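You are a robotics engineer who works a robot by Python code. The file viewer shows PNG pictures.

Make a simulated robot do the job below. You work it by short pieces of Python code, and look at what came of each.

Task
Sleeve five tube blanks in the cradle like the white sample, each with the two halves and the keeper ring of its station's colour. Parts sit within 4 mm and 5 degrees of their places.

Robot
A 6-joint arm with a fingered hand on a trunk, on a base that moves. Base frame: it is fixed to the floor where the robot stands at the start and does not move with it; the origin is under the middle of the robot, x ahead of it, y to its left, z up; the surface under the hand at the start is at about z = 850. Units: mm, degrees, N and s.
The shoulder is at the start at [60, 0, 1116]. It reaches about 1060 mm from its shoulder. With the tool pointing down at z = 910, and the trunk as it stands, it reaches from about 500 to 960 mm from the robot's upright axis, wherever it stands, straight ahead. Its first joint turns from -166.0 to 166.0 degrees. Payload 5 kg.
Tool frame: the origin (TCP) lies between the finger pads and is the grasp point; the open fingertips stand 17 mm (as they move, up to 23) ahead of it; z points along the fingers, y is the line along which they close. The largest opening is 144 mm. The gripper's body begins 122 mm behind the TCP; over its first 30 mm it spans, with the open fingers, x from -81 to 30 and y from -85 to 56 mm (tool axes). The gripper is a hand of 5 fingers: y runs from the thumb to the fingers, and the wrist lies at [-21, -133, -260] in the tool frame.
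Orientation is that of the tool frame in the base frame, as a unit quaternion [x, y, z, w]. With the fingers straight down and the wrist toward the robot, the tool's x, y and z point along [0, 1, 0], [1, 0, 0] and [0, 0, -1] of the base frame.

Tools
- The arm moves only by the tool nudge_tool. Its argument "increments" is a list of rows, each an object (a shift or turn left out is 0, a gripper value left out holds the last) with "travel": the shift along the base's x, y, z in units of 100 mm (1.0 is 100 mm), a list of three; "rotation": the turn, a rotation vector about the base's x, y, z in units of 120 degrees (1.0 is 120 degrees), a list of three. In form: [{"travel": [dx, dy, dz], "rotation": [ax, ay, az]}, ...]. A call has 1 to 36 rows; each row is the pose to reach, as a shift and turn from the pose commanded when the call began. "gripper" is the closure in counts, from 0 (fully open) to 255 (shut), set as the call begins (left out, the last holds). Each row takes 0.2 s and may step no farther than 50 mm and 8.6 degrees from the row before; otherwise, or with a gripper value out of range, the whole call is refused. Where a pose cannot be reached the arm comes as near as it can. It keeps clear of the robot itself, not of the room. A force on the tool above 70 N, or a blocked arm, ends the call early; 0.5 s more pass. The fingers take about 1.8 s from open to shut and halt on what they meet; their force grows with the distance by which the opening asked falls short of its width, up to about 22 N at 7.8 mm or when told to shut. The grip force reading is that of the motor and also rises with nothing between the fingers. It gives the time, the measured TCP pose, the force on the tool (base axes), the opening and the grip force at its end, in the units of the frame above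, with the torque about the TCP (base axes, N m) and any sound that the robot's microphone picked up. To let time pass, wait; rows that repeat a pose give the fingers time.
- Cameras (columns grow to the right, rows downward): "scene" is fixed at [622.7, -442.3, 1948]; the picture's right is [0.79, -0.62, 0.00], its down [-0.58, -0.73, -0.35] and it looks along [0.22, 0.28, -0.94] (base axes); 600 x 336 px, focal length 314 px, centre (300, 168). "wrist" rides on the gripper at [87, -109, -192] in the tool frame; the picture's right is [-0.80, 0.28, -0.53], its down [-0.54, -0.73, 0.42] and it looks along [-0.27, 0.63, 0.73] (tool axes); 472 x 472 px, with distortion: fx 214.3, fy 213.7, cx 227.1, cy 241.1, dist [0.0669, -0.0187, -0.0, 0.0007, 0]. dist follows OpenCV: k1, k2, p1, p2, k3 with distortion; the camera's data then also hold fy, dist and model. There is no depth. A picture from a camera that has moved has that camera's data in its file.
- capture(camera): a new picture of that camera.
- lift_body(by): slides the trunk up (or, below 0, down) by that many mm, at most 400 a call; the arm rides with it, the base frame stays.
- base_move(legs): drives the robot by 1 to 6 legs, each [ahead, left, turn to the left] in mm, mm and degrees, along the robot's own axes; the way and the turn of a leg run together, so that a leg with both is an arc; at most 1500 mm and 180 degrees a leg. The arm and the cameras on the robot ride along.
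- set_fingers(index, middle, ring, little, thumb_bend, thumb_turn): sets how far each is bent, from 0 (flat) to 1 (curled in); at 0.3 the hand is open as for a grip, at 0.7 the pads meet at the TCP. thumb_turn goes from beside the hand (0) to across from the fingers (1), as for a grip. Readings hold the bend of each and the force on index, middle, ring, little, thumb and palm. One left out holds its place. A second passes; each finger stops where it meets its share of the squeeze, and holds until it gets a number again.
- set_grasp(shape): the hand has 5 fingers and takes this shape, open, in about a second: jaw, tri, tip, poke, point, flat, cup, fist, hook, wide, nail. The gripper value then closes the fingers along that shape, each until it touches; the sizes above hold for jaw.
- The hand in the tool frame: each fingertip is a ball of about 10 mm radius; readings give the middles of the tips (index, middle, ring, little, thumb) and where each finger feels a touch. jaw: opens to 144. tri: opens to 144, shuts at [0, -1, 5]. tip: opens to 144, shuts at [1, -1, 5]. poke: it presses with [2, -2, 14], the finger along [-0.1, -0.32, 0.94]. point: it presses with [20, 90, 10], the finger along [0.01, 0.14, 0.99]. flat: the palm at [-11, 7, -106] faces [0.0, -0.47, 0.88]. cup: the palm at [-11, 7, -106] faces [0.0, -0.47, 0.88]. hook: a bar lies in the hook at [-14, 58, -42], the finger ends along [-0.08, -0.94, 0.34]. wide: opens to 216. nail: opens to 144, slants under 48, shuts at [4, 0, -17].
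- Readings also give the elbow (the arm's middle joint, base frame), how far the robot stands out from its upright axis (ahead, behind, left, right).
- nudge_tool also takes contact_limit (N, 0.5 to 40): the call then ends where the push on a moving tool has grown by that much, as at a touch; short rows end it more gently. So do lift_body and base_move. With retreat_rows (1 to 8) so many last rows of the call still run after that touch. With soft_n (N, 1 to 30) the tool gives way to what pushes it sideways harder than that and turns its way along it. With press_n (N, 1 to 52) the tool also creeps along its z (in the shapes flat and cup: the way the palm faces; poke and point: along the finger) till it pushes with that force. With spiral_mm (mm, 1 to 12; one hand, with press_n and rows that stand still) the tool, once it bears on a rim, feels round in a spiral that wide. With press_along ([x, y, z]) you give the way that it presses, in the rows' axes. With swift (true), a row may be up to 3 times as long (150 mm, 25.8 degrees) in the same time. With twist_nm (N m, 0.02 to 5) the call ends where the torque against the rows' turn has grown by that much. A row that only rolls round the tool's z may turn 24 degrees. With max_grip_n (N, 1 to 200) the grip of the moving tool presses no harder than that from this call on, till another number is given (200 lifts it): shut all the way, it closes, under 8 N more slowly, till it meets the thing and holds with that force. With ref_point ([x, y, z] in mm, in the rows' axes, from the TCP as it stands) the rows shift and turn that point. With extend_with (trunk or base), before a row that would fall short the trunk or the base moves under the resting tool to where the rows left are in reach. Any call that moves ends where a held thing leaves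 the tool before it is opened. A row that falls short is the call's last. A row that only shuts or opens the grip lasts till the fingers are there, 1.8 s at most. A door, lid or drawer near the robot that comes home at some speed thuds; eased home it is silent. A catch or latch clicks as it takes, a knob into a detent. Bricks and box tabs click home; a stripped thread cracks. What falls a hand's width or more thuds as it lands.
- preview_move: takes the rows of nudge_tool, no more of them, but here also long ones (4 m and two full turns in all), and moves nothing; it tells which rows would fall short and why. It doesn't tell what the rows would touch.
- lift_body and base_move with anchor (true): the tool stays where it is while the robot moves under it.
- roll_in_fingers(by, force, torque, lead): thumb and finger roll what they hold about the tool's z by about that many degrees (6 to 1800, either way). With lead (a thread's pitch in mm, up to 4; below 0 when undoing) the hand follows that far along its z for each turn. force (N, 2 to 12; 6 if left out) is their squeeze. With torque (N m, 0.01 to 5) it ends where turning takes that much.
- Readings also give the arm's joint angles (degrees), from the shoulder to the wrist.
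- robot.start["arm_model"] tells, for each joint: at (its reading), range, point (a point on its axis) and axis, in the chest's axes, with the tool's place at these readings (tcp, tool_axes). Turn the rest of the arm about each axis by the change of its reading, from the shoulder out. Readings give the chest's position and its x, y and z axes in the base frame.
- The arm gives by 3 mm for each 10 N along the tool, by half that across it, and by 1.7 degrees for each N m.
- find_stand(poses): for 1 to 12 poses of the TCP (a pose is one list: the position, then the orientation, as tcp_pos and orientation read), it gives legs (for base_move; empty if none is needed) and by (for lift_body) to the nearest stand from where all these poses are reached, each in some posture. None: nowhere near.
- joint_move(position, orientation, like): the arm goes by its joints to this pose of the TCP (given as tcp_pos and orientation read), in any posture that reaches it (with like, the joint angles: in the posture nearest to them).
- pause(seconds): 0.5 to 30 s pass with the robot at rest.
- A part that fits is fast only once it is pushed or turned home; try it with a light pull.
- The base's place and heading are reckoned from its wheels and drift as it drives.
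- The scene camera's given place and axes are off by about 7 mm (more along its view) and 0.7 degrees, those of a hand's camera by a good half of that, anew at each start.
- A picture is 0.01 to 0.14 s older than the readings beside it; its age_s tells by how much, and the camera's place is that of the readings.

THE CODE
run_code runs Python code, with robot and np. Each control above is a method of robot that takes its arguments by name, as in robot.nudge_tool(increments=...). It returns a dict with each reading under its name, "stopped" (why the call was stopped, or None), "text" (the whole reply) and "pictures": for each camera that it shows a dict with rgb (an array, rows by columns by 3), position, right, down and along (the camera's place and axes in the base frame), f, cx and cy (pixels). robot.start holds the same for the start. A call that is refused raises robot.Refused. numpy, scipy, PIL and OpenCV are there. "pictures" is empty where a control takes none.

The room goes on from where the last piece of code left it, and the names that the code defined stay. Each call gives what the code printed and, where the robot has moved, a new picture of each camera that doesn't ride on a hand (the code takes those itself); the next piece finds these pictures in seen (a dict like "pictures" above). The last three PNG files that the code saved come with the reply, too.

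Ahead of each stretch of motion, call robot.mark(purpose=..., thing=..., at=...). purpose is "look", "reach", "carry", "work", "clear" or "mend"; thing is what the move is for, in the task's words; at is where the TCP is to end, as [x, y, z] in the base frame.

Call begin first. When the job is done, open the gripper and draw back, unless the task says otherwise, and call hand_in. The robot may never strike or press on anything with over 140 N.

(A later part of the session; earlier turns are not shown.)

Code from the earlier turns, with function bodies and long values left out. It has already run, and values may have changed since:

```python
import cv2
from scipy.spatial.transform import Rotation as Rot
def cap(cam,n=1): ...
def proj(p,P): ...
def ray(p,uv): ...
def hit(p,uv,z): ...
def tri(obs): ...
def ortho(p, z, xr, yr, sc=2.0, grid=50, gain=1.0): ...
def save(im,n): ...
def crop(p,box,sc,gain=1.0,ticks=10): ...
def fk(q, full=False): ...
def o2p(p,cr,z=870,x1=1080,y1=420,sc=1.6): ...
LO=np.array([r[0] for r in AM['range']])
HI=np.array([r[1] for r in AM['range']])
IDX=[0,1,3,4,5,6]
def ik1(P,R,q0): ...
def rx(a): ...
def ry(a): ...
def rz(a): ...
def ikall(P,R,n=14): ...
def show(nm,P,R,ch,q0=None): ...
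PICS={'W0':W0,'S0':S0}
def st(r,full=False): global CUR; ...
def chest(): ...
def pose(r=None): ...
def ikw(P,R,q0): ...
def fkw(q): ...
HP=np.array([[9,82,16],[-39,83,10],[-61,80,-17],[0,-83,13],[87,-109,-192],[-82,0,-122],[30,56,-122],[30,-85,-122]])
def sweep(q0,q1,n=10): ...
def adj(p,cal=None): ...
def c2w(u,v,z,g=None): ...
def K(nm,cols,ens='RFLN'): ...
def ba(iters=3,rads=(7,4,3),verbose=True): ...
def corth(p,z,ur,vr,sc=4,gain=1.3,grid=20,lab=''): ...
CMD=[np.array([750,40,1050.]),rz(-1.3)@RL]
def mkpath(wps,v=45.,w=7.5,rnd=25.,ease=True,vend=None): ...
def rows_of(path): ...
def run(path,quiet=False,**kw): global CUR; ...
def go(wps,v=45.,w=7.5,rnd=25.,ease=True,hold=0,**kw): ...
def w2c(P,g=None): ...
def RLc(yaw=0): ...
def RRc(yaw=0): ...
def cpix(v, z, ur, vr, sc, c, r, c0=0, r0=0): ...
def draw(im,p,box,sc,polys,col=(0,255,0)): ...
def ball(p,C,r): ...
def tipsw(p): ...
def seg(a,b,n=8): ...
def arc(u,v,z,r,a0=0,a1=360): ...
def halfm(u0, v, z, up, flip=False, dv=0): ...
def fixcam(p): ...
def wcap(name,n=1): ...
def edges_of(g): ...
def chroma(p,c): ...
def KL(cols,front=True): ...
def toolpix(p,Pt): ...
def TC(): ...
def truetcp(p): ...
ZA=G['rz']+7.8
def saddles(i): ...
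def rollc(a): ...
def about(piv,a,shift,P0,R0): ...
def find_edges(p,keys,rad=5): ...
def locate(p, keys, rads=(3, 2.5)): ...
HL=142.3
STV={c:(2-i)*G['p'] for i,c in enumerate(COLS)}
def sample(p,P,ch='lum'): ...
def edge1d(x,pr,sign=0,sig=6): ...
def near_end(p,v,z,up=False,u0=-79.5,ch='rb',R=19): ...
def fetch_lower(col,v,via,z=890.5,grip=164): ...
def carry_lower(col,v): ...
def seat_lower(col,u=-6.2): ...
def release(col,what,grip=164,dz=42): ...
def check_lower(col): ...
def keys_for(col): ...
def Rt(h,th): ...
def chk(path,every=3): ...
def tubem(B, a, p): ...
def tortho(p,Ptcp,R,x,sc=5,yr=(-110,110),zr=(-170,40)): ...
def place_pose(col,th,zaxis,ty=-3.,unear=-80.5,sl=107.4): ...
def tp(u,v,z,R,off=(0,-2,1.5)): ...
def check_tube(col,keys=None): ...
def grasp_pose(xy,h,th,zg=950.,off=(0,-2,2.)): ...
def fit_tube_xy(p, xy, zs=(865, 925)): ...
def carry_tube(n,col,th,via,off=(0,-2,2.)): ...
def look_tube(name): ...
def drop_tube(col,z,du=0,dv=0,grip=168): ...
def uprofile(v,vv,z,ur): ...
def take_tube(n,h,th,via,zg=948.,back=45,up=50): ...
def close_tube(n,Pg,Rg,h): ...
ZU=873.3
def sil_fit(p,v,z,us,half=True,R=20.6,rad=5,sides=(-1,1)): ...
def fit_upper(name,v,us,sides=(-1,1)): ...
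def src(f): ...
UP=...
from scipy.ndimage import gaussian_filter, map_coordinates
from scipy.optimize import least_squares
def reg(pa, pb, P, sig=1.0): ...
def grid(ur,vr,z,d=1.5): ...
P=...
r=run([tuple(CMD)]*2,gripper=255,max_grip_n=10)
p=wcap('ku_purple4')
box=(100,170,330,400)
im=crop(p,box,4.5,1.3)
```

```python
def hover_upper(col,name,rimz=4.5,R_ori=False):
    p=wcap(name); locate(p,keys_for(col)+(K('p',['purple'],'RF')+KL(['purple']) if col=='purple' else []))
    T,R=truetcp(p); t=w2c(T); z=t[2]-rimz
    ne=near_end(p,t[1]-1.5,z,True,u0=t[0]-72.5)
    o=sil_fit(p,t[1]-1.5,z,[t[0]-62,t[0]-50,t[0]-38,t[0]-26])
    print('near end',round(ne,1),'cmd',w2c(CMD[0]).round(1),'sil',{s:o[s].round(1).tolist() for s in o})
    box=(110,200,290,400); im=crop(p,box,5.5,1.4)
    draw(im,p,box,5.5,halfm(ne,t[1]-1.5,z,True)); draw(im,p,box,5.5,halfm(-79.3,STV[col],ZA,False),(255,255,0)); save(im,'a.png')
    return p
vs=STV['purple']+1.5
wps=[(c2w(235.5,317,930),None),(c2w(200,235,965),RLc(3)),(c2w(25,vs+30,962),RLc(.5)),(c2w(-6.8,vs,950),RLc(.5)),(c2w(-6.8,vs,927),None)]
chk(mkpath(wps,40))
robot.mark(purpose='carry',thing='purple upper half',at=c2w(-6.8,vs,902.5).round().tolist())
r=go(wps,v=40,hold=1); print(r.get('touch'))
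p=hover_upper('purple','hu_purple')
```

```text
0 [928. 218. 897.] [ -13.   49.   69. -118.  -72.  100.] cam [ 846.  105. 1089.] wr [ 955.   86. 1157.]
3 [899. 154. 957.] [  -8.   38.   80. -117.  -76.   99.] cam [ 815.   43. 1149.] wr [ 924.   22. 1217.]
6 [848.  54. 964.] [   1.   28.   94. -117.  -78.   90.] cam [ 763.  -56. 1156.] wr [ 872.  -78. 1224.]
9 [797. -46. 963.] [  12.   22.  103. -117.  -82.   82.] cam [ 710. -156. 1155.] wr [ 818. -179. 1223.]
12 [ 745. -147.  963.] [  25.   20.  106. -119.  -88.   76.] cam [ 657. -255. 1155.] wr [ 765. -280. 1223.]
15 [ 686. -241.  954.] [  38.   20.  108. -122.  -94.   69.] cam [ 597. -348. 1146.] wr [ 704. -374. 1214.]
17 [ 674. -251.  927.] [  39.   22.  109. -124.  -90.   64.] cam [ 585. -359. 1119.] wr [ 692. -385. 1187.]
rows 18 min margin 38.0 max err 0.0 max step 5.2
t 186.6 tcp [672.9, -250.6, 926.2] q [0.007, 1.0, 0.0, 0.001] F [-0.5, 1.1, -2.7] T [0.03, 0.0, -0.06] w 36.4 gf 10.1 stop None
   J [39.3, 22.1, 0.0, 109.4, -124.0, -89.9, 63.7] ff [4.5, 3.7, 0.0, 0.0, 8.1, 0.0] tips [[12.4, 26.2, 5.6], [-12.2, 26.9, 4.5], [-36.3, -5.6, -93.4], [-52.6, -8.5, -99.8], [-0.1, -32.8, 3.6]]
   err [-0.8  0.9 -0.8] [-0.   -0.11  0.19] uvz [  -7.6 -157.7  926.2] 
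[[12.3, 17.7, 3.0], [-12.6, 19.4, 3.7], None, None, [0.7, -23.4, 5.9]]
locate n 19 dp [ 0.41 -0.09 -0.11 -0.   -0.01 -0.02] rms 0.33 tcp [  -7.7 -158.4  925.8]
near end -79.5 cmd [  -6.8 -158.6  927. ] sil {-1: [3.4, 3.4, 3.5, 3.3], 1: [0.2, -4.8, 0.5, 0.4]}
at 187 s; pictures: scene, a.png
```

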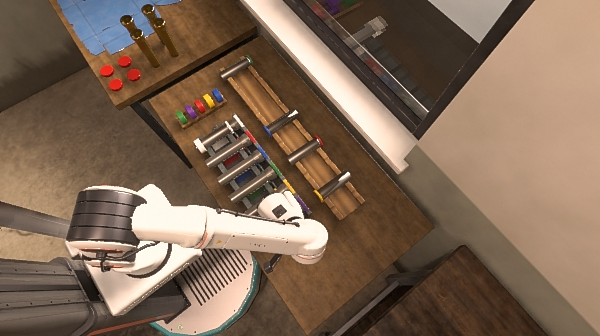

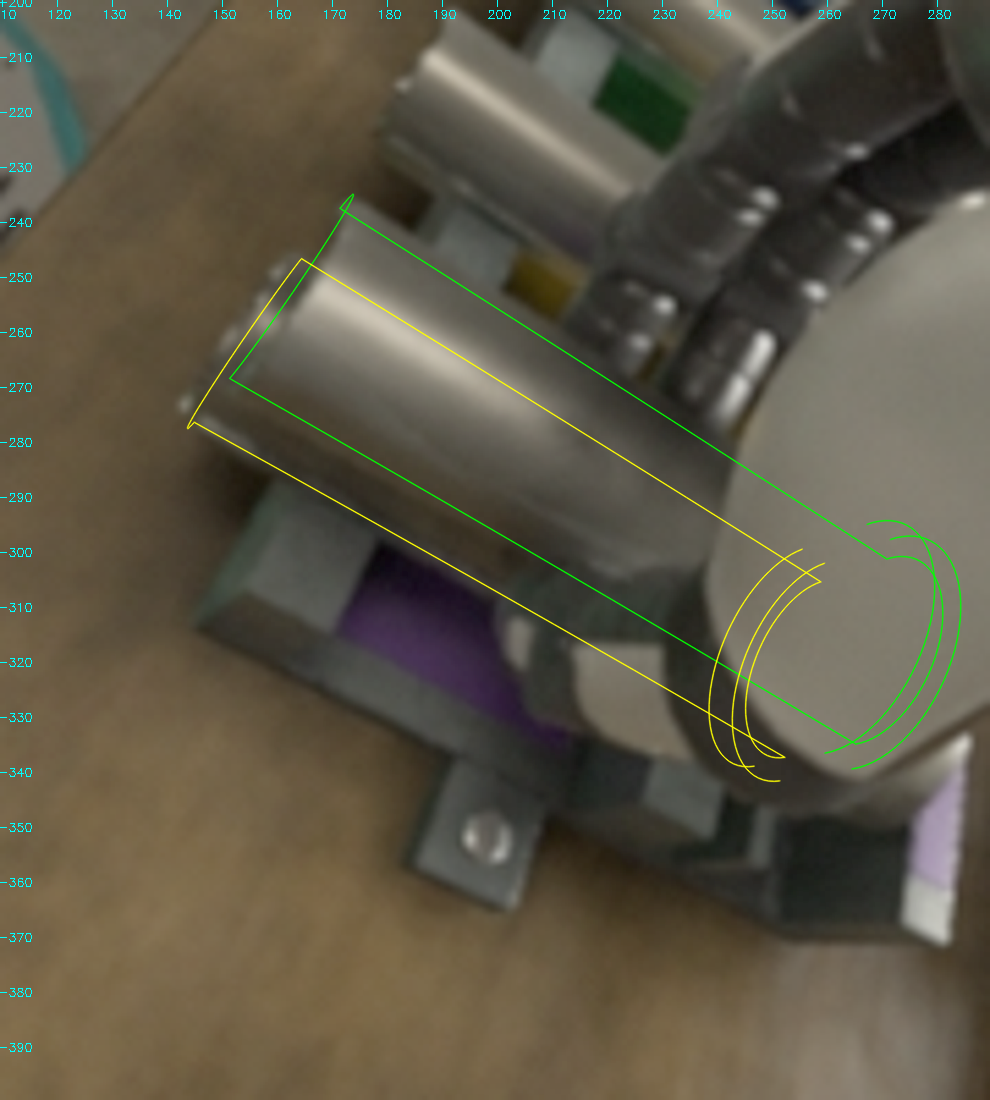

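```python
r=go([(c2w(-7.2,vs,912),None),(c2w(-7.2,vs,898),None)],v=6,ease=False,contact_limit=4); print(r.get('touch'))
p=hover_upper('purple','su_purple')
```

```text
t 188.4 tcp [672.8, -251.8, 903.2] q [0.009, 1.0, 0.001, 0.003] F [-0.2, -1.5, -0.8] T [0.0, -0.01, -0.08] w 36.8 gf 9.8 stop stopped in row 5: the force on the tool changed by as much as was asked; the commanded pose now lies on the row's line, as far along as the tool got
   J [39.4, 24.1, 0.0, 110.0, -124.7, -87.0, 61.2] ff [5.1, 2.7, 0.0, 0.0, 9.0, 0.0] tips [[12.4, 26.2, 5.6], [-12.4, 27.4, 5.5], [-36.3, -5.6, -93.4], [-52.6, -8.5, -99.8], [0.5, -31.1, 4.4]]
   TEXT: time_s: 188.4 | stopped in row 5: the force on the tool changed by as much as was asked; the commanded pose now lies on the row's line, as far along as the tool got
   err [-0.5 -0.3  5.2] [ 0.11 -0.34 -0.04] uvz [  -7.6 -158.9  903.2] 
[[11.6, 19.0, 4.3], [-12.7, 18.9, 3.3], None, None, [1.1, -23.3, 4.9]]
locate n 8 dp [-0.05  0.07  0.01  0.    0.    0.01] rms 0.14 tcp [  -7.6 -158.8  903.9]
near end -83.2 cmd [  -7.6 -158.9  903.2] sil {-1: [3.4, 3.7, 4.3, 3.6], 1: [0.6, -4.6, -3.9, 0.9]}
at 188 s; pictures: scene, a.png
```

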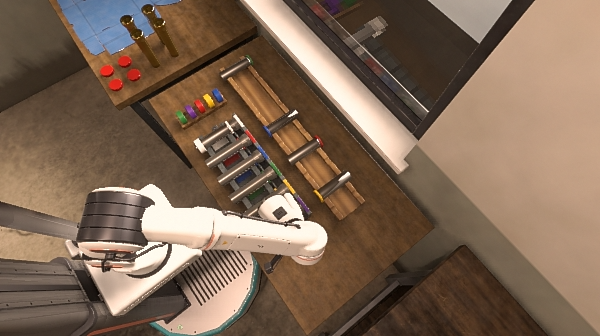

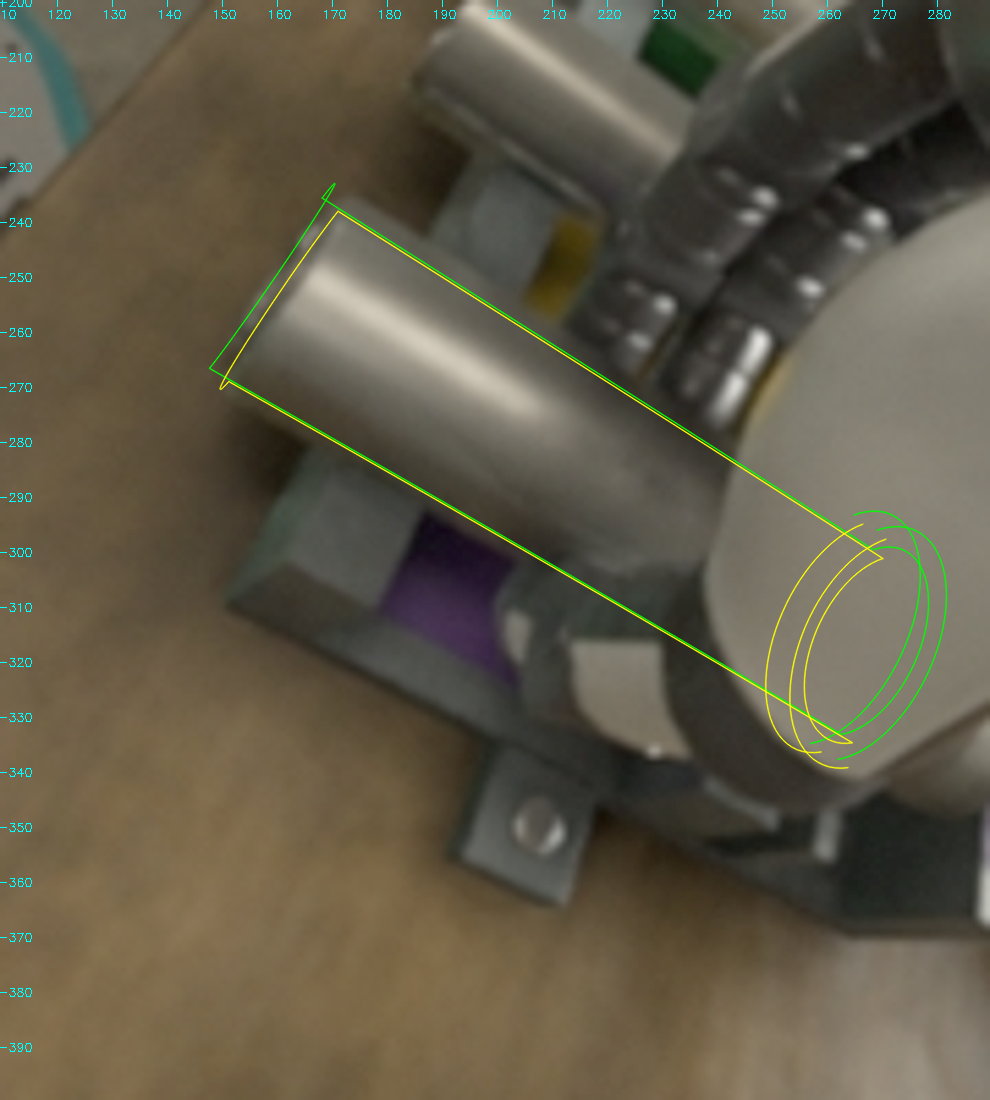

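```python
CMD[1]=RLc(.3)
r=run([(c2w(-7.2,vs,902),CMD[1]),(c2w(-7.2,vs,900.7),CMD[1])]); print(r.get('touch'))
p=hover_upper('purple','su_purple2')
```

```text
t 189.1 tcp [672.1, -251.9, 904.3] q [0.009, 1.0, 0.0, 0.003] F [-1.0, -1.8, 2.5] T [-0.03, -0.01, -0.08] w 36.9 gf 10.0 stop None
   J [39.3, 24.2, 0.0, 110.0, -124.8, -86.8, 61.2] ff [5.4, 2.2, 0.1, 0.1, 9.8, 0.0] tips [[12.4, 26.2, 5.6], [-12.4, 27.4, 5.5], [-36.3, -5.6, -93.4], [-52.6, -8.5, -99.8], [0.5, -31.1, 4.4]]
   err [-1.2 -0.4  3.6] [-0.   -0.34  0.16] uvz [  -8.3 -159.   904.3] 
[[12.1, 18.6, 5.0], [-11.8, 18.8, 2.9], None, None, [0.2, -23.4, 5.1]]
locate n 11 dp [ 0.2   0.13 -0.19  0.    0.   -0.01] rms 0.39 tcp [  -7.8 -158.9  904.3]
near end -83.9 cmd [  -7.2 -158.6  900.7] sil {-1: [-2.5, 4.1, 4.7, 3.1], 1: [1.0, -4.2, -3.3, 0.9]}
at 189 s; pictures: scene, a.png
```

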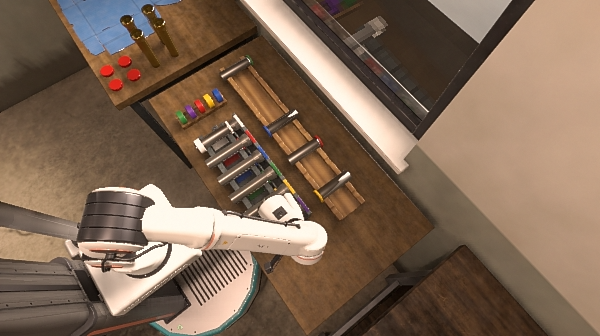

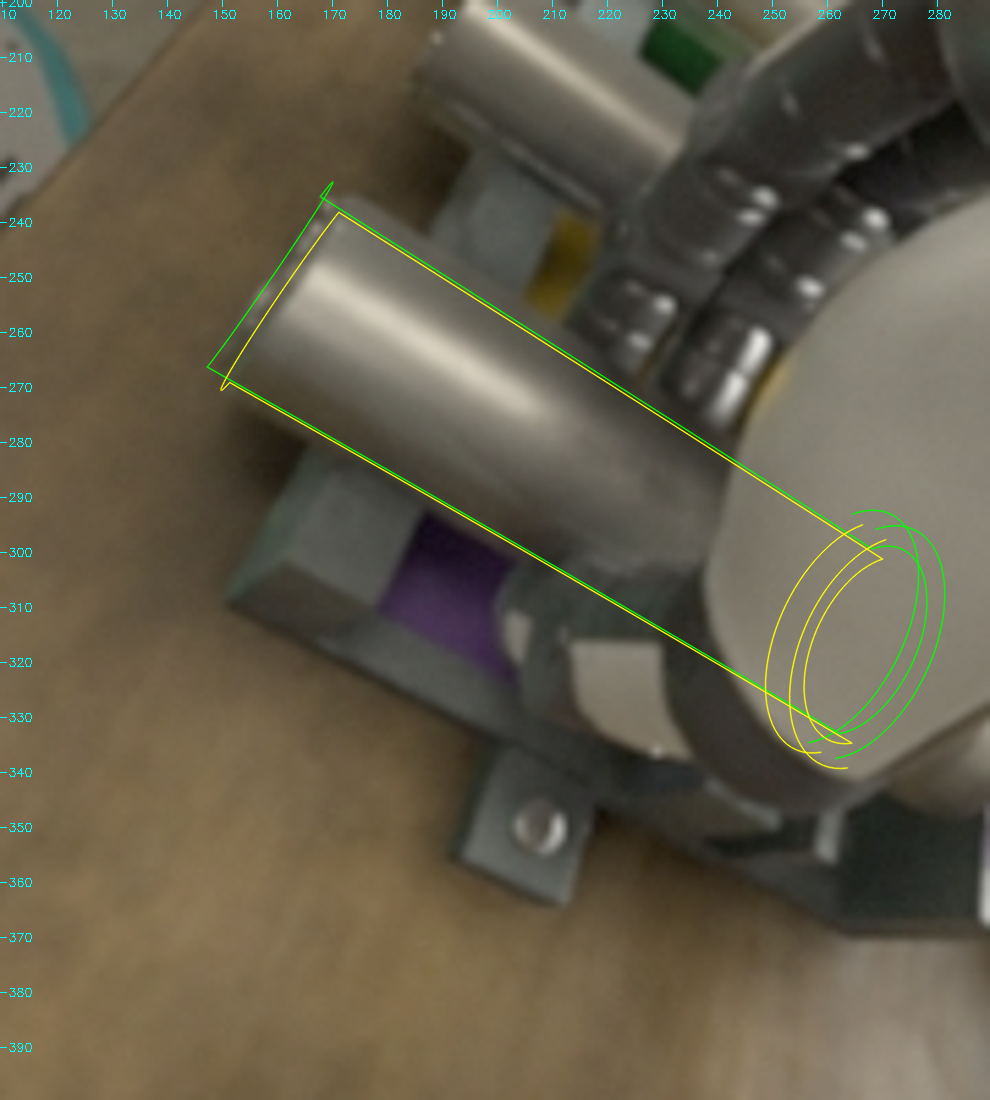

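```python
def release_upper(col,z0=903.8,grip=175,dz=46):
    c=w2c(CMD[0])
    robot.mark(purpose='clear',thing=col+' upper half',at=c2w(c[0],c[1],z0+dz).round().tolist())
    path=[(c2w(c[0],c[1],z0+d),CMD[1]) for d in (0,0,3,14,dz*.75,dz)]
    return run(path,gripper=grip)
r=release_upper('purple')
p=wcap('cu_purple'); locate(p,keys_for('purple')+K('p',['purple'],'RF')+KL(['purple']))
box=(110,220,290,400); im=crop(p,box,6,1.4); save(im,'b.png'); draw(im,p,box,6,halfm(-79.3,STV['purple'],ZA,True)); save(im,'a.png')
```

```text
t 190.8 tcp [671.1, -250.3, 950.9] q [0.008, 1.0, 0.0, 0.003] F [0.1, 0.3, -0.4] T [0.02, -0.04, -0.01] w 46.0 gf 0.0 stop None
   J [39.4, 19.6, 0.0, 108.9, -123.0, -93.3, 66.6] ff [0.0, 0.1, 0.1, 0.0, 0.0, 0.0] tips [[11.2, 32.0, 6.0], [-12.2, 32.5, 4.3], [-36.3, -9.2, -81.0], [-51.8, -10.9, -89.1], [0.7, -33.8, 4.8]]
   err [-2.2  1.2  1.1] [-0.   -0.34  0.28] uvz [  -9.4 -157.4  950.9] 
locate n 24 dp [ 0.31  0.35 -0.01  0.02 -0.01 -0.01] rms 0.52 tcp [  -8.4 -157.9  950.6]
at 191 s; pictures: scene, b.png, a.png
```

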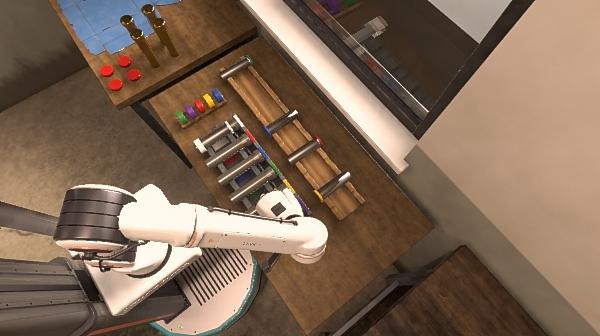

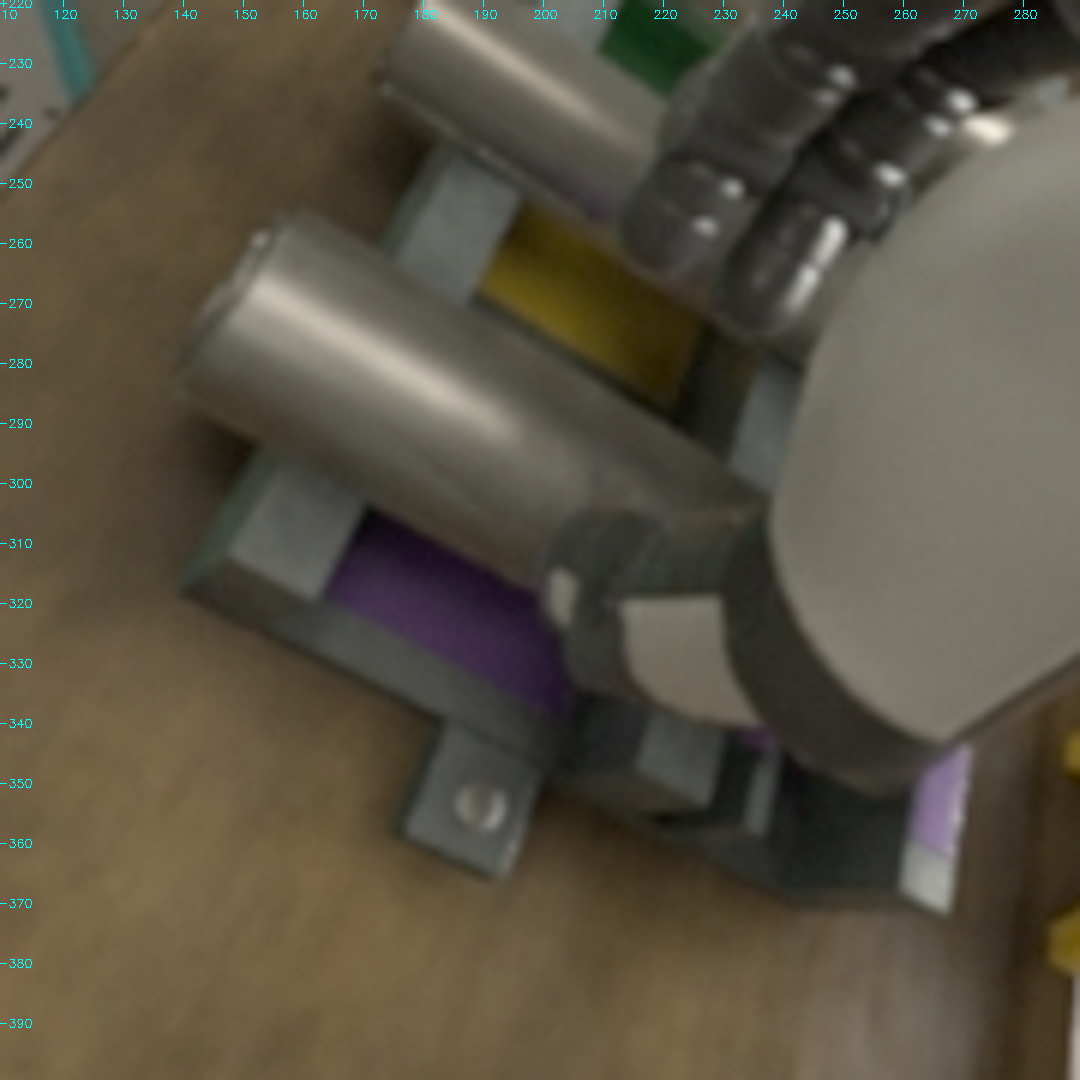

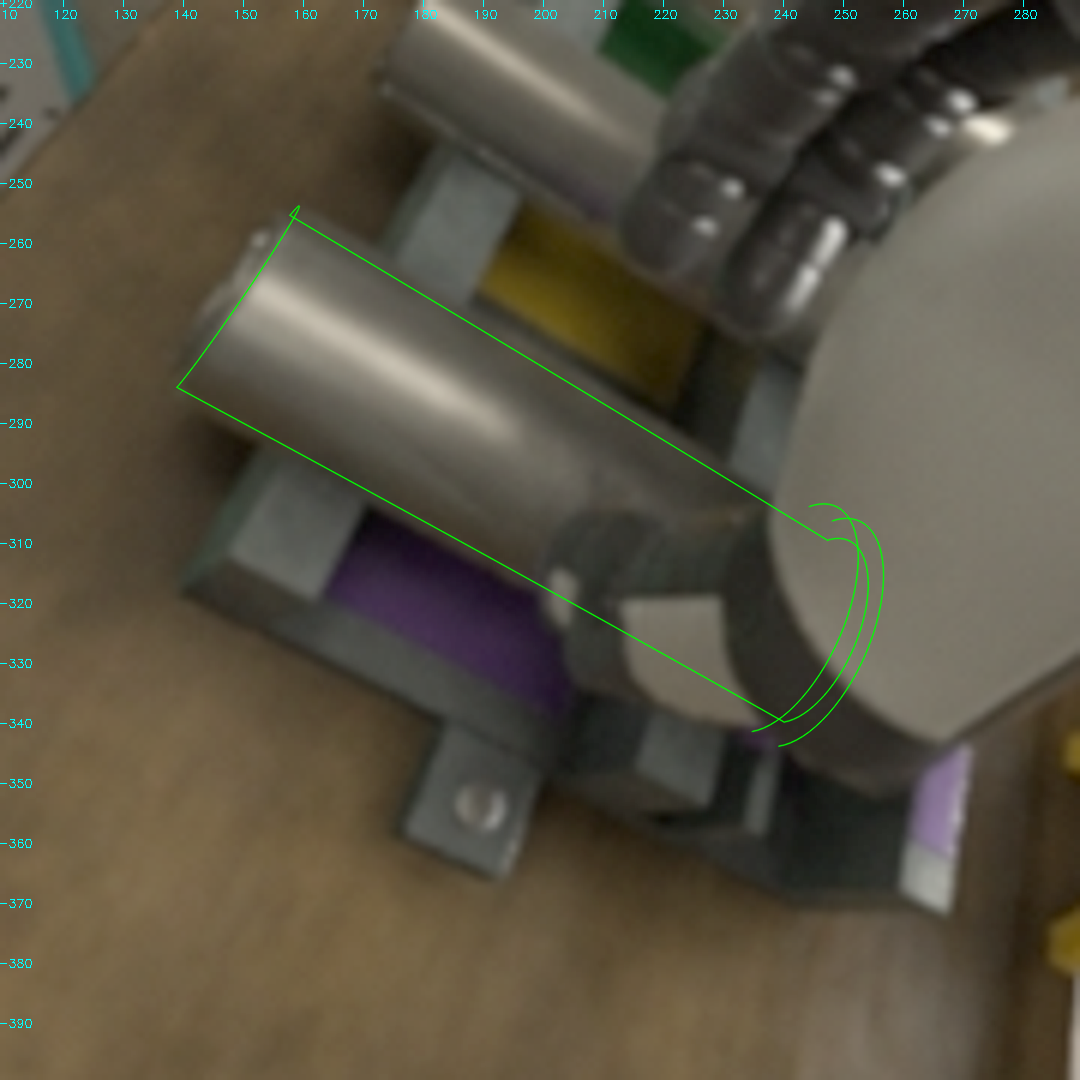

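```python
print(CUR['text'].split('\n')[14:16], LO,HI,IDX)
print(HP)
q0=np.array(CUR['joint angles'],float)
def allik(P,R):
    out=[]
    for q5 in (-120,-60,0,60,120):
        for q6 in (-80,80):
            for q7 in (-150,-60,60,150):
                q=q0.copy(); q[4:]=[q5,q6,q7]
                q2,e=ikw(P,R,q)
                if e<.5 and not any(np.abs(q2-o).max()<2 for o in out): out.append(q2)
    return out
for nm,P,R in [('yel rack R',c2w(232,-165,880),RRc()),('yel rack L',c2w(232,-165,880),RLc()),('yel st L',c2w(-7,-79,904),RLc()),('yel st R',c2w(-7,-79,904),RRc()),('blue rack L',c2w(232,153,880),RLc()),('blue rack R',c2w(232,153,880),RRc()),('blue st R',c2w(-7,79,904),RRc()),('blue st L',c2w(-7,79,904),RLc()),('green rack L',c2w(231,464,880),RLc()),('green rack R',c2w(231,464,880),RRc()),('red rack L',c2w(233,6,880),RLc())]:
    print(nm,[q[IDX].round().tolist() for q in allik(P,R)])
```

```text
['trunk travel left (down, up): [-525.0, 65.0]', 'robot x, y, heading: [241.3, -71.5, 0.4]'] [-164.  -84.    0.    2. -164. -164. -172.] [164. 118.   0. 147. 164. 164. 172.] [0, 1, 3, 4, 5, 6]
[[   9   82   16]
 [ -39   83   10]
 [ -61   80  -17]
 [   0  -83   13]
 [  87 -109 -192]
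 [ -82    0 -122]
 [  30   56 -122]
 [  30  -85 -122]]
yel rack R [[6.0, 39.0, 90.0, -64.0, 68.0, 94.0], [6.0, 39.0, 90.0, 153.0, -68.0, -49.0]]
yel rack L [[28.0, 58.0, 56.0, -115.0, -103.0, 87.0], [28.0, 58.0, 56.0, 1.0, 103.0, -157.0]]
yel st L [[32.0, 19.0, 118.0, -123.0, -80.0, 63.0], [31.0, 19.0, 118.0, 12.0, 80.0, -163.0]]
yel st R [[-5.0, 6.0, 136.0, -65.0, 63.0, 114.0], [-5.0, 6.0, 136.0, 149.0, -63.0, -32.0]]
blue rack L [[1.0, 45.0, 80.0, -117.0, -74.0, 89.0], [1.0, 45.0, 80.0, 22.0, 74.0, -133.0]]
blue rack R [[-23.0, 47.0, 75.0, -62.0, 93.0, 100.0]]
blue st R [[-27.0, 12.0, 128.0, -57.0, 77.0, 120.0]]
blue st L [[12.0, 12.0, 128.0, -117.0, -67.0, 67.0], [12.0, 12.0, 128.0, 27.0, 67.0, -149.0]]
green rack L [[-25.0, 58.0, 56.0, -121.0, -65.0, 113.0], [-25.0, 58.0, 56.0, 23.0, 65.0, -102.0]]
green rack R []
red rack L [[14.0, 47.0, 75.0, -117.0, -85.0, 85.0], [14.0, 47.0, 75.0, 14.0, 85.0, -144.0]]
at 191 s; pictures: none, as the robot has not moved
```

```python
for P in [c2w(225,-165,975),c2w(120,-165,990)]:
    q1,e=ikw(P,RRc(),np.array([6,30,0,100,-64,68,94.])); print(P.round(),q1.round(),e); sweep(q0,q1)
```

```text
[ 905. -264.  975.] [  6.  30.   0.  89. -63.  76.  84.] 1.1755508130569287e-12
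0.0 [ 672. -250.  950.] z-axis [ 0.  0. -1.] min [ 582. -358.  934.] max [ 753. -168. 1142.]
0.1 [ 770. -247.  951.] z-axis [ 0.13 -0.05 -0.99] min [ 630. -327.  933.] max [ 850. -167. 1130.]
0.2 [ 858. -256.  964.] z-axis [ 0.22 -0.11 -0.97] min [ 684. -325.  948.] max [ 948. -180. 1124.]
0.3 [ 929. -274.  982.] z-axis [ 0.28 -0.17 -0.95] min [ 742. -326.  960.] max [1021. -196. 1124.]
0.4 [ 980. -298. 1002.] z-axis [ 0.3  -0.22 -0.93] min [ 801. -346.  972.] max [1069. -211. 1140.]
0.5 [1010. -322. 1017.] z-axis [ 0.29 -0.25 -0.92] min [ 856. -376.  980.] max [1093. -190. 1149.]
0.6 [1019. -340. 1024.] z-axis [ 0.25 -0.26 -0.93] min [ 905. -416.  984.] max [1099. -178. 1154.]
0.7 [1009. -348. 1021.] z-axis [ 0.2  -0.24 -0.95] min [ 932. -438.  983.] max [1079. -171. 1165.]
0.8 [ 984. -340. 1009.] z-axis [ 0.14 -0.19 -0.97] min [ 899. -435.  977.] max [1037. -168. 1172.]
0.9 [ 948. -312.  992.] z-axis [ 0.07 -0.11 -0.99] min [ 861. -404.  969.] max [ 990. -164. 1172.]
1.0 [ 905. -264.  975.] z-axis [ 0. -0. -1.] min [ 823. -346.  959.] max [ 995. -157. 1167.]
[ 800. -261.  990.] [  7.  14.   0. 110. -63.  71.  89.] 2.181597449471797e-13
0.0 [ 672. -250.  950.] z-axis [ 0.  0. -1.] min [ 582. -358.  934.] max [ 753. -168. 1142.]
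0.1 [ 757. -239.  953.] z-axis [ 0.12 -0.04 -0.99] min [ 619. -318.  935.] max [ 837. -159. 1133.]
0.2 [ 832. -240.  965.] z-axis [ 0.2  -0.09 -0.98] min [ 662. -309.  949.] max [ 923. -166. 1130.]
0.3 [ 891. -251.  983.] z-axis [ 0.25 -0.14 -0.96] min [ 709. -303.  961.] max [ 984. -177. 1132.]
0.4 [ 931. -270. 1001.] z-axis [ 0.26 -0.17 -0.95] min [ 756. -325.  972.] max [1021. -190. 1140.]
0.5 [ 952. -290. 1015.] z-axis [ 0.26 -0.19 -0.95] min [ 801. -347.  981.] max [1035. -168. 1152.]
0.6 [ 952. -309. 1022.] z-axis [ 0.23 -0.2  -0.95] min [ 840. -387.  986.] max [1033. -156. 1165.]
0.7 [ 934. -319. 1021.] z-axis [ 0.19 -0.18 -0.97] min [ 860. -411.  987.] max [1005. -151. 1176.]
0.8 [ 900. -316. 1013.] z-axis [ 0.13 -0.14 -0.98] min [ 816. -413.  985.] max [ 954. -151. 1183.]
0.9 [ 854. -298. 1001.] z-axis [ 0.07 -0.08 -0.99] min [ 767. -390.  980.] max [ 895. -154. 1186.]
1.0 [ 800. -261.  990.] z-axis [ 0. -0. -1.] min [ 718. -343.  974.] max [ 890. -155. 1182.]
at 191 s; pictures: none, as the robot has not moved
```

```python
u0,v,yaw,fl=UP['yellow']
ug=u0+HL-73   # 73 mm from the plain (far) end
P1=c2w(150,v-1.5,985); R1=RRc(yaw); q1,e=ikw(P1,R1,np.array([6,30,0,100,-64,68,94.])); print(q1.round(1)); sweep(q0,q1,5)
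robot.mark(purpose='reach',thing='yellow upper half',at=c2w(ug,v-1.5,880).round().tolist())
r=robot.joint_move(position=P1.tolist(),orientation=Rot.from_matrix(R1).as_quat().tolist(),like=q1.tolist()); st(r); print(r['text'].split('\n')[-1])
CMD[0],CMD[1]=P1.copy(),R1.copy()
Pm,Rm=pose(r); print(Pm-P1,np.degrees(Rot.from_matrix(Rm@R1.T).as_rotvec()))
if not r['stopped'] and np.linalg.norm(Pm-P1)<6:
    r=go([(c2w(ug-4,v-1.5,950),None),(c2w(ug,v-1.5,912),None)],v=38,gripper=156)
    p=wcap('pu_yellow')
    box=(0,0,472,472); im=crop(p,box,2.2,1.3,ticks=50); draw(im,p,box,2.2,halfm(u0,v,ZU,True,True)); save(im,'b.png')
    box=(100,170,330,400); im=crop(p,box,4.5,1.3); draw(im,p,box,4.5,halfm(u0,v,ZU,True,True)); save(im,'a.png')
```

```text
[  7.   18.9   0.  104.3 -63.2  72.4  88.3]
0.0 [ 672. -250.  950.] z-axis [ 0.  0. -1.] min [ 582. -358.  934.] max [ 753. -168. 1142.]
0.2 [ 839. -244.  964.] z-axis [ 0.2  -0.1  -0.97] min [ 668. -313.  948.] max [ 930. -170. 1128.]
0.4 [ 945. -277. 1000.] z-axis [ 0.27 -0.18 -0.95] min [ 769. -331.  971.] max [1035. -196. 1137.]
0.6 [ 971. -317. 1021.] z-axis [ 0.23 -0.21 -0.95] min [ 859. -396.  984.] max [1052. -162. 1161.]
0.8 [ 924. -323. 1010.] z-axis [ 0.13 -0.15 -0.98] min [ 839. -420.  981.] max [ 977. -157. 1179.]
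1.0 [ 830. -263.  985.] z-axis [ 0. -0. -1.] min [ 748. -345.  969.] max [ 921. -157. 1177.]
t 196.6 tcp [830.1, -261.6, 985.8] q [1.0, -0.019, -0.001, 0.0] F [-0.3, 0.0, -0.3] T [0.03, 0.02, -0.01] w 46.0 gf 0.1 stop None
   J [6.9, 19.0, 0.0, 104.1, -63.1, 72.5, 88.1] ff [0.1, 0.0, 0.0, 0.0, 0.0, 0.0] tips [[11.2, 32.0, 6.0], [-12.2, 32.5, 4.3], [-35.7, -9.7, -77.5], [-51.4, -11.8, -88.5], [0.7, -33.8, 4.8]]
chest axes: [[1.0, 0.0045, -0.0011], [-0.0045, 1.0, -0.0001], [0.0011, 0.0001, 1.0]]
[-0.11639822  0.91634206  0.8       ] [0.00219477 0.11454982 0.01832524]
t 198.0 tcp [913.8, -264.6, 911.6] q [1.0, -0.019, -0.002, 0.0] F [0.9, 0.6, -0.4] T [-0.04, -0.04, 0.0] w 55.7 gf 0.0 stop None
   J [6.3, 36.4, 0.0, 88.6, -63.3, 71.3, 90.4] ff [0.0, 0.1, 0.0, 0.0, 0.1, 0.0] tips [[11.9, 37.7, 6.1], [-12.5, 38.2, 5.8], [-35.7, -9.7, -77.5], [-51.4, -11.8, -88.5], [0.6, -38.2, 4.1]]
   err [ 0.6  0.1 -0.4] [0.   0.23 0.02] uvz [ 233.6 -165.4  911.6]
at 198 s; pictures: scene, b.png, a.png
```

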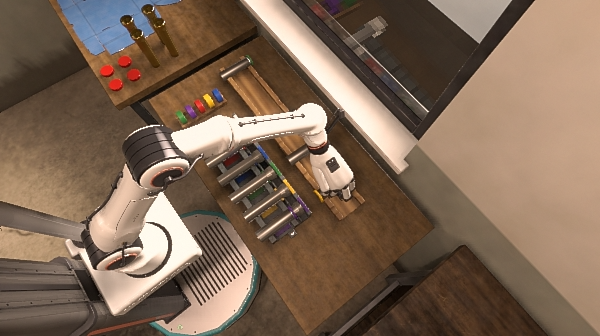

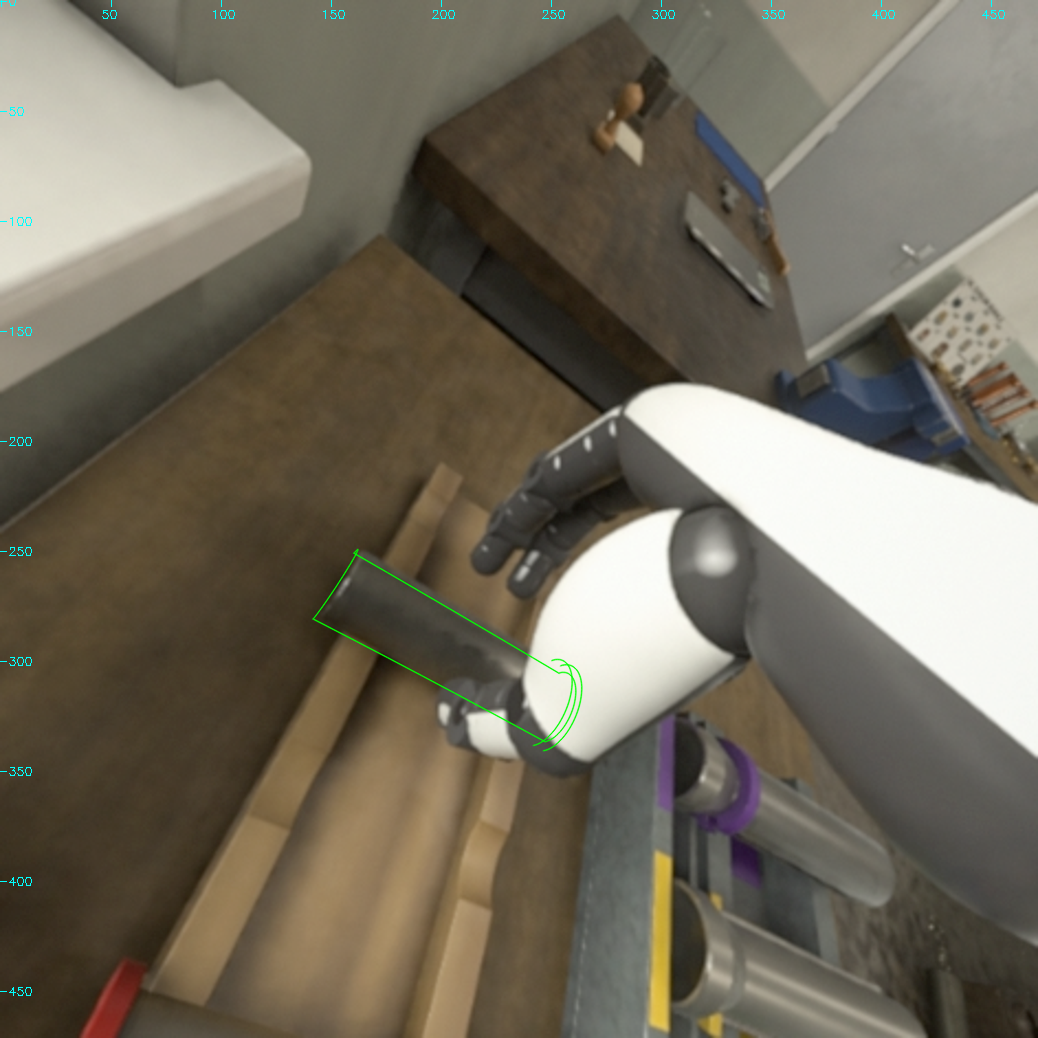

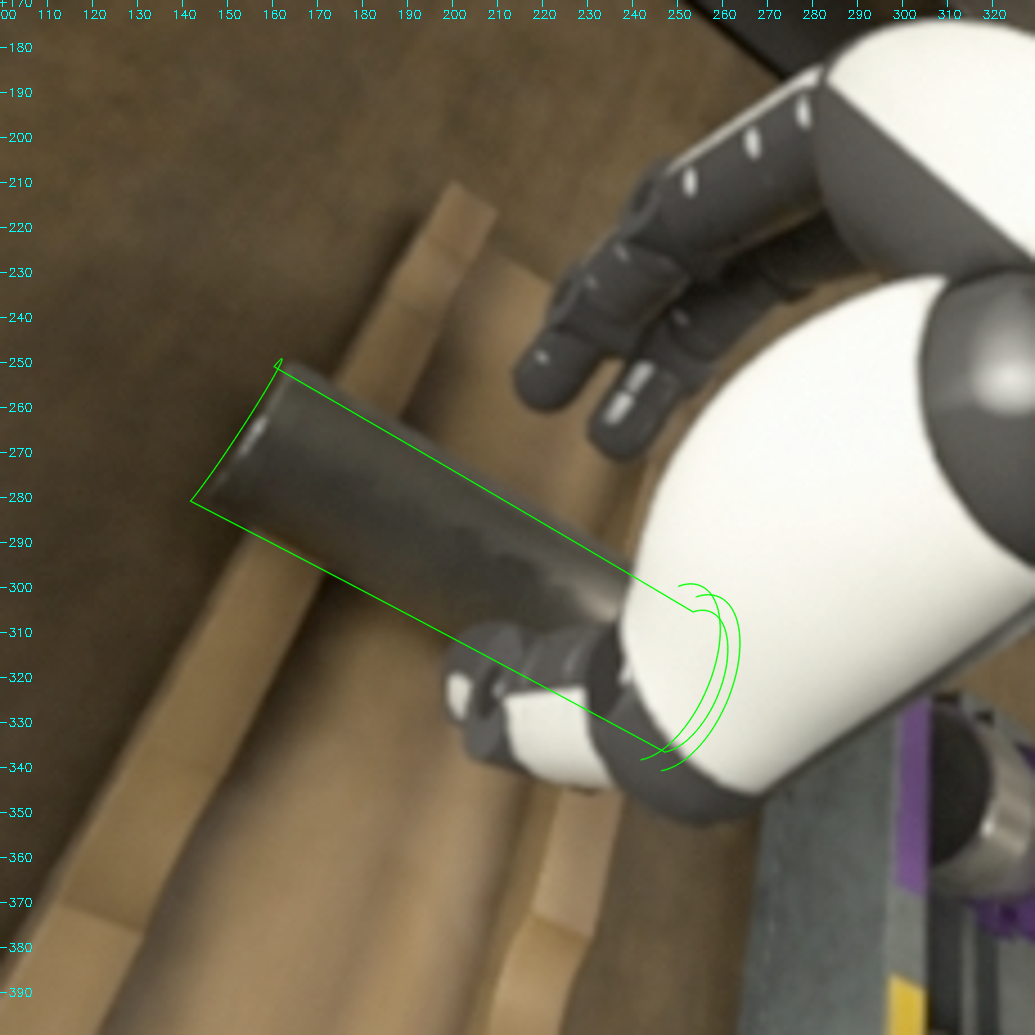

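```python
p=PICS['pu_yellow']
locate(p,K('s',['purple','yellow'],'RFLN'))
box=(290,310,420,430); im=crop(p,box,8,1.8); save(im,'b.png'); draw(im,p,box,8,halfm(-79.3,STV['purple'],ZA,True)); save(im,'a.png')
```

```text
locate n 21 dp [ 0.08  0.86 -0.22  0.01 -0.02 -0.02] rms 0.34 tcp [ 234.5 -164.4  911.7]
at 198 s; pictures: b.png, a.png
```

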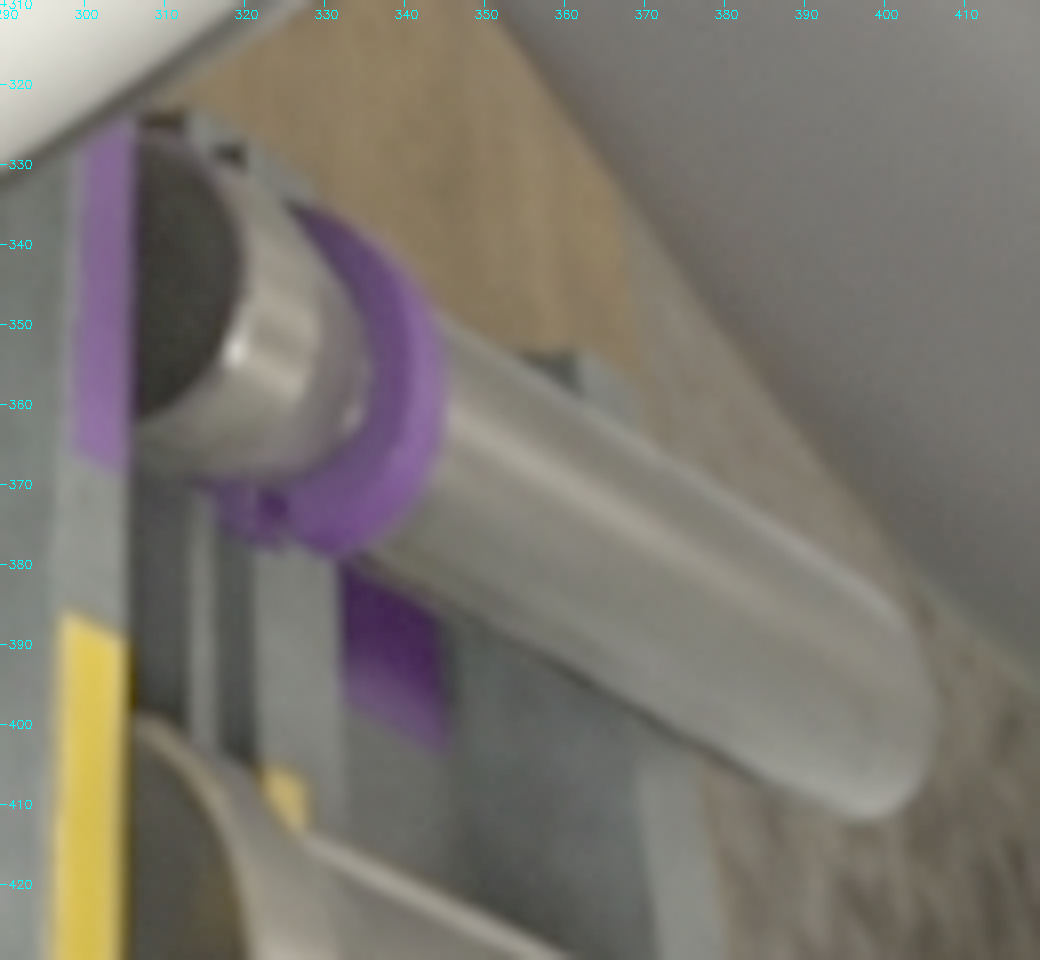

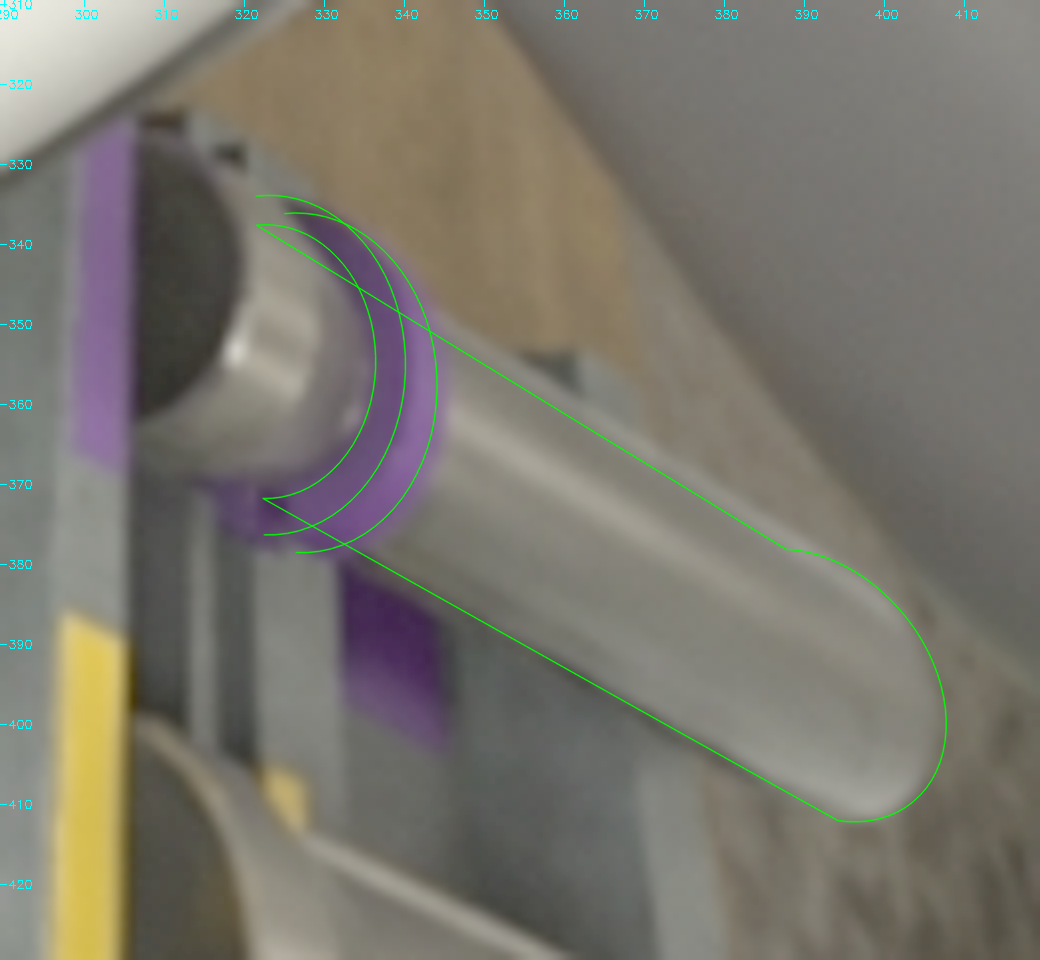

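```python
ims=[]
for n in ['W3','g_blue','ku_purple3','ct_red','W9','ht_red','ct_blue','W6']:
    p=PICS[n]; c=proj(adj(p),c2w(59,240.1-20,ZA+5)); print(n,c.round())
    x,y=int(c[0]),int(c[1]); x=max(x,35); box=(x-35,y-35,x+35,y+35); im=crop(p,box,6,1.3); cv2.putText(im,n,(40,40),0,.6,(255,255,0),1); ims.append(im)
save(np.vstack([np.hstack(ims[:4]),np.hstack(ims[4:])]),'a.png')
```

```text
W3 [ 51. 216.]
g_blue [  6. 326.]
ku_purple3 [-89. 244.]
ct_red [243. 278.]
W9 [252. 284.]
ht_red [260. 266.]
ct_blue [259. 241.]
W6 [264. 278.]
at 198 s; pictures: a.png
```

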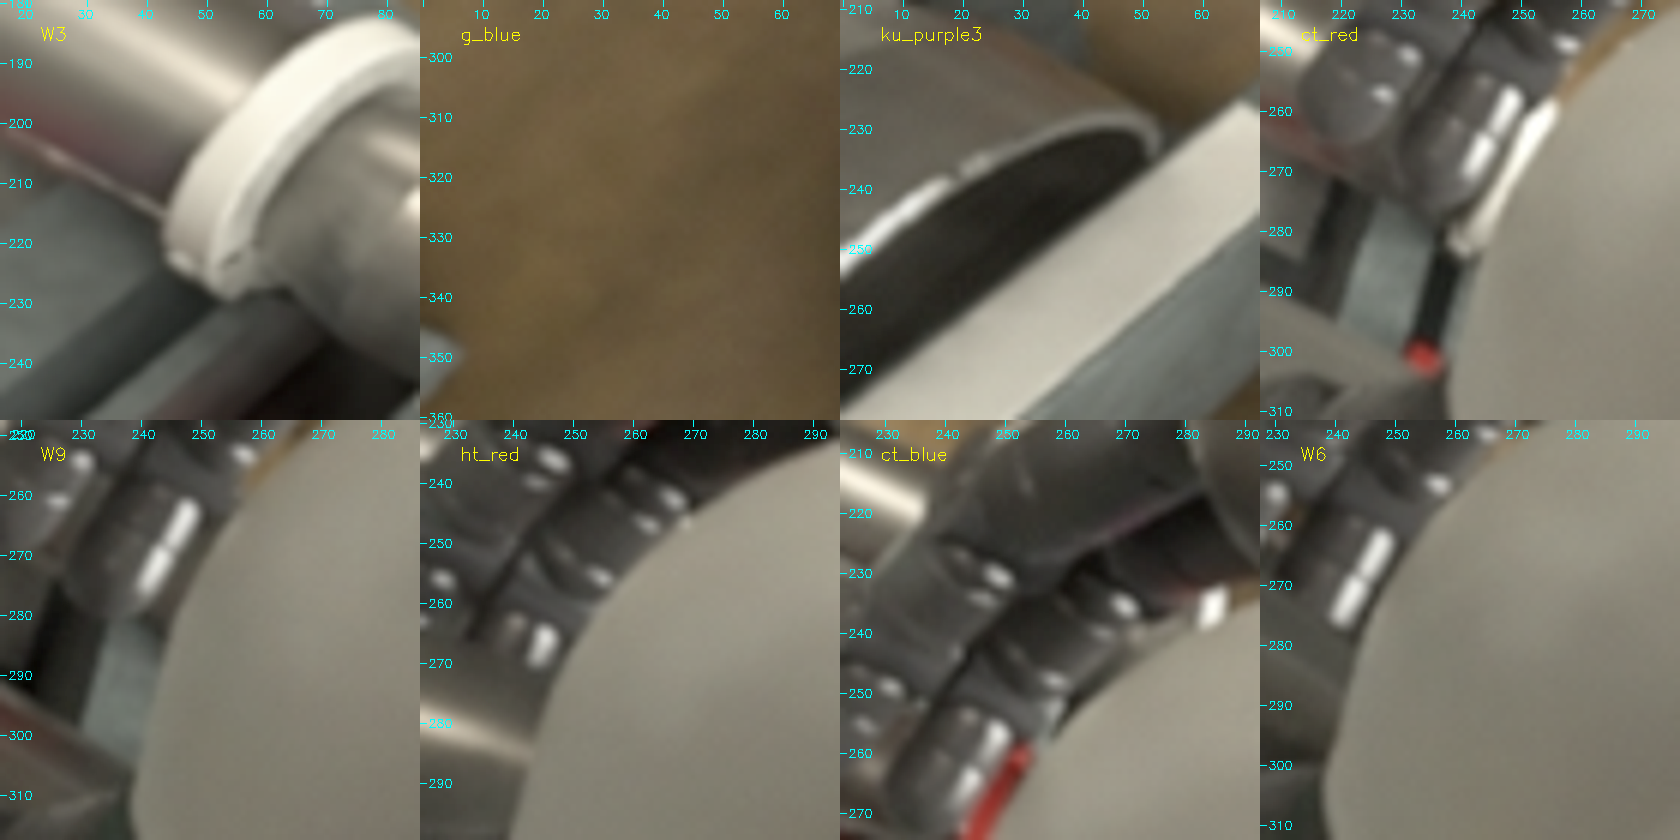

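```python
r=go([(c2w(229.5,-166.6,900),None),(c2w(229.5,-166.6,879.4),None)],v=10,ease=False,contact_limit=4)
p=wcap('gu_yellow'); locate(p,K('s',['purple','yellow'],'RFLN'))
def far_end(p,v,z,u1): 
    us=np.arange(u1-7,u1+7,.1); a=np.radians(np.linspace(40,140,11))
    P=c2w(us[:,None]+0*a,v+19*np.cos(a)+0*us[:,None],z+19*np.sin(a)+0*us[:,None])
    return edge1d(us,sample(p,P,'rb').mean(1),1)
print('far end',far_end(p,-165,ZU,304)); fit_upper('gu_yellow',-165,[270,282,295])
box=(100,170,330,400); im=crop(p,box,4.5,1.3); draw(im,p,box,4.5,halfm(303.5-HL,-165,ZU,True,True)); save(im,'a.png')
box=(330,300,460,420); im=crop(p,box,8,1.8); save(im,'b.png'); draw(im,p,box,8,halfm(-79.3,STV['purple'],ZA,True)); save(im,'c.png')
```

```text
t 199.8 tcp [909.9, -266.0, 879.8] q [1.0, -0.019, -0.001, 0.0] F [-0.1, 0.0, -0.6] T [0.0, -0.01, 0.0] w 55.7 gf 0.0 stop None
   J [6.4, 38.7, 0.0, 90.1, -63.8, 67.8, 94.6] ff [0.0, 0.0, 0.0, 0.0, 0.0, 0.1] tips [[11.9, 37.7, 6.1], [-12.5, 38.2, 5.8], [-35.7, -9.7, -77.5], [-51.4, -11.8, -88.5], [0.6, -38.2, 4.1]]
   err [ 0.2 -0.3  0.4] [0.   0.11 0.02] uvz [ 229.7 -166.9  879.8] 
locate n 23 dp [ 0.23  0.61 -0.48 -0.   -0.03 -0.03] rms 0.38 tcp [ 230.7 -166.2  879. ]
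far end 304.4316785669129
gu_yellow v -165.5 yaw 0.68 {-1: [-0.3, 0.2, -0.1], 1: [1.3, -2.3, 1.6]}
at 200 s; pictures: scene, a.png, b.png, c.png
```

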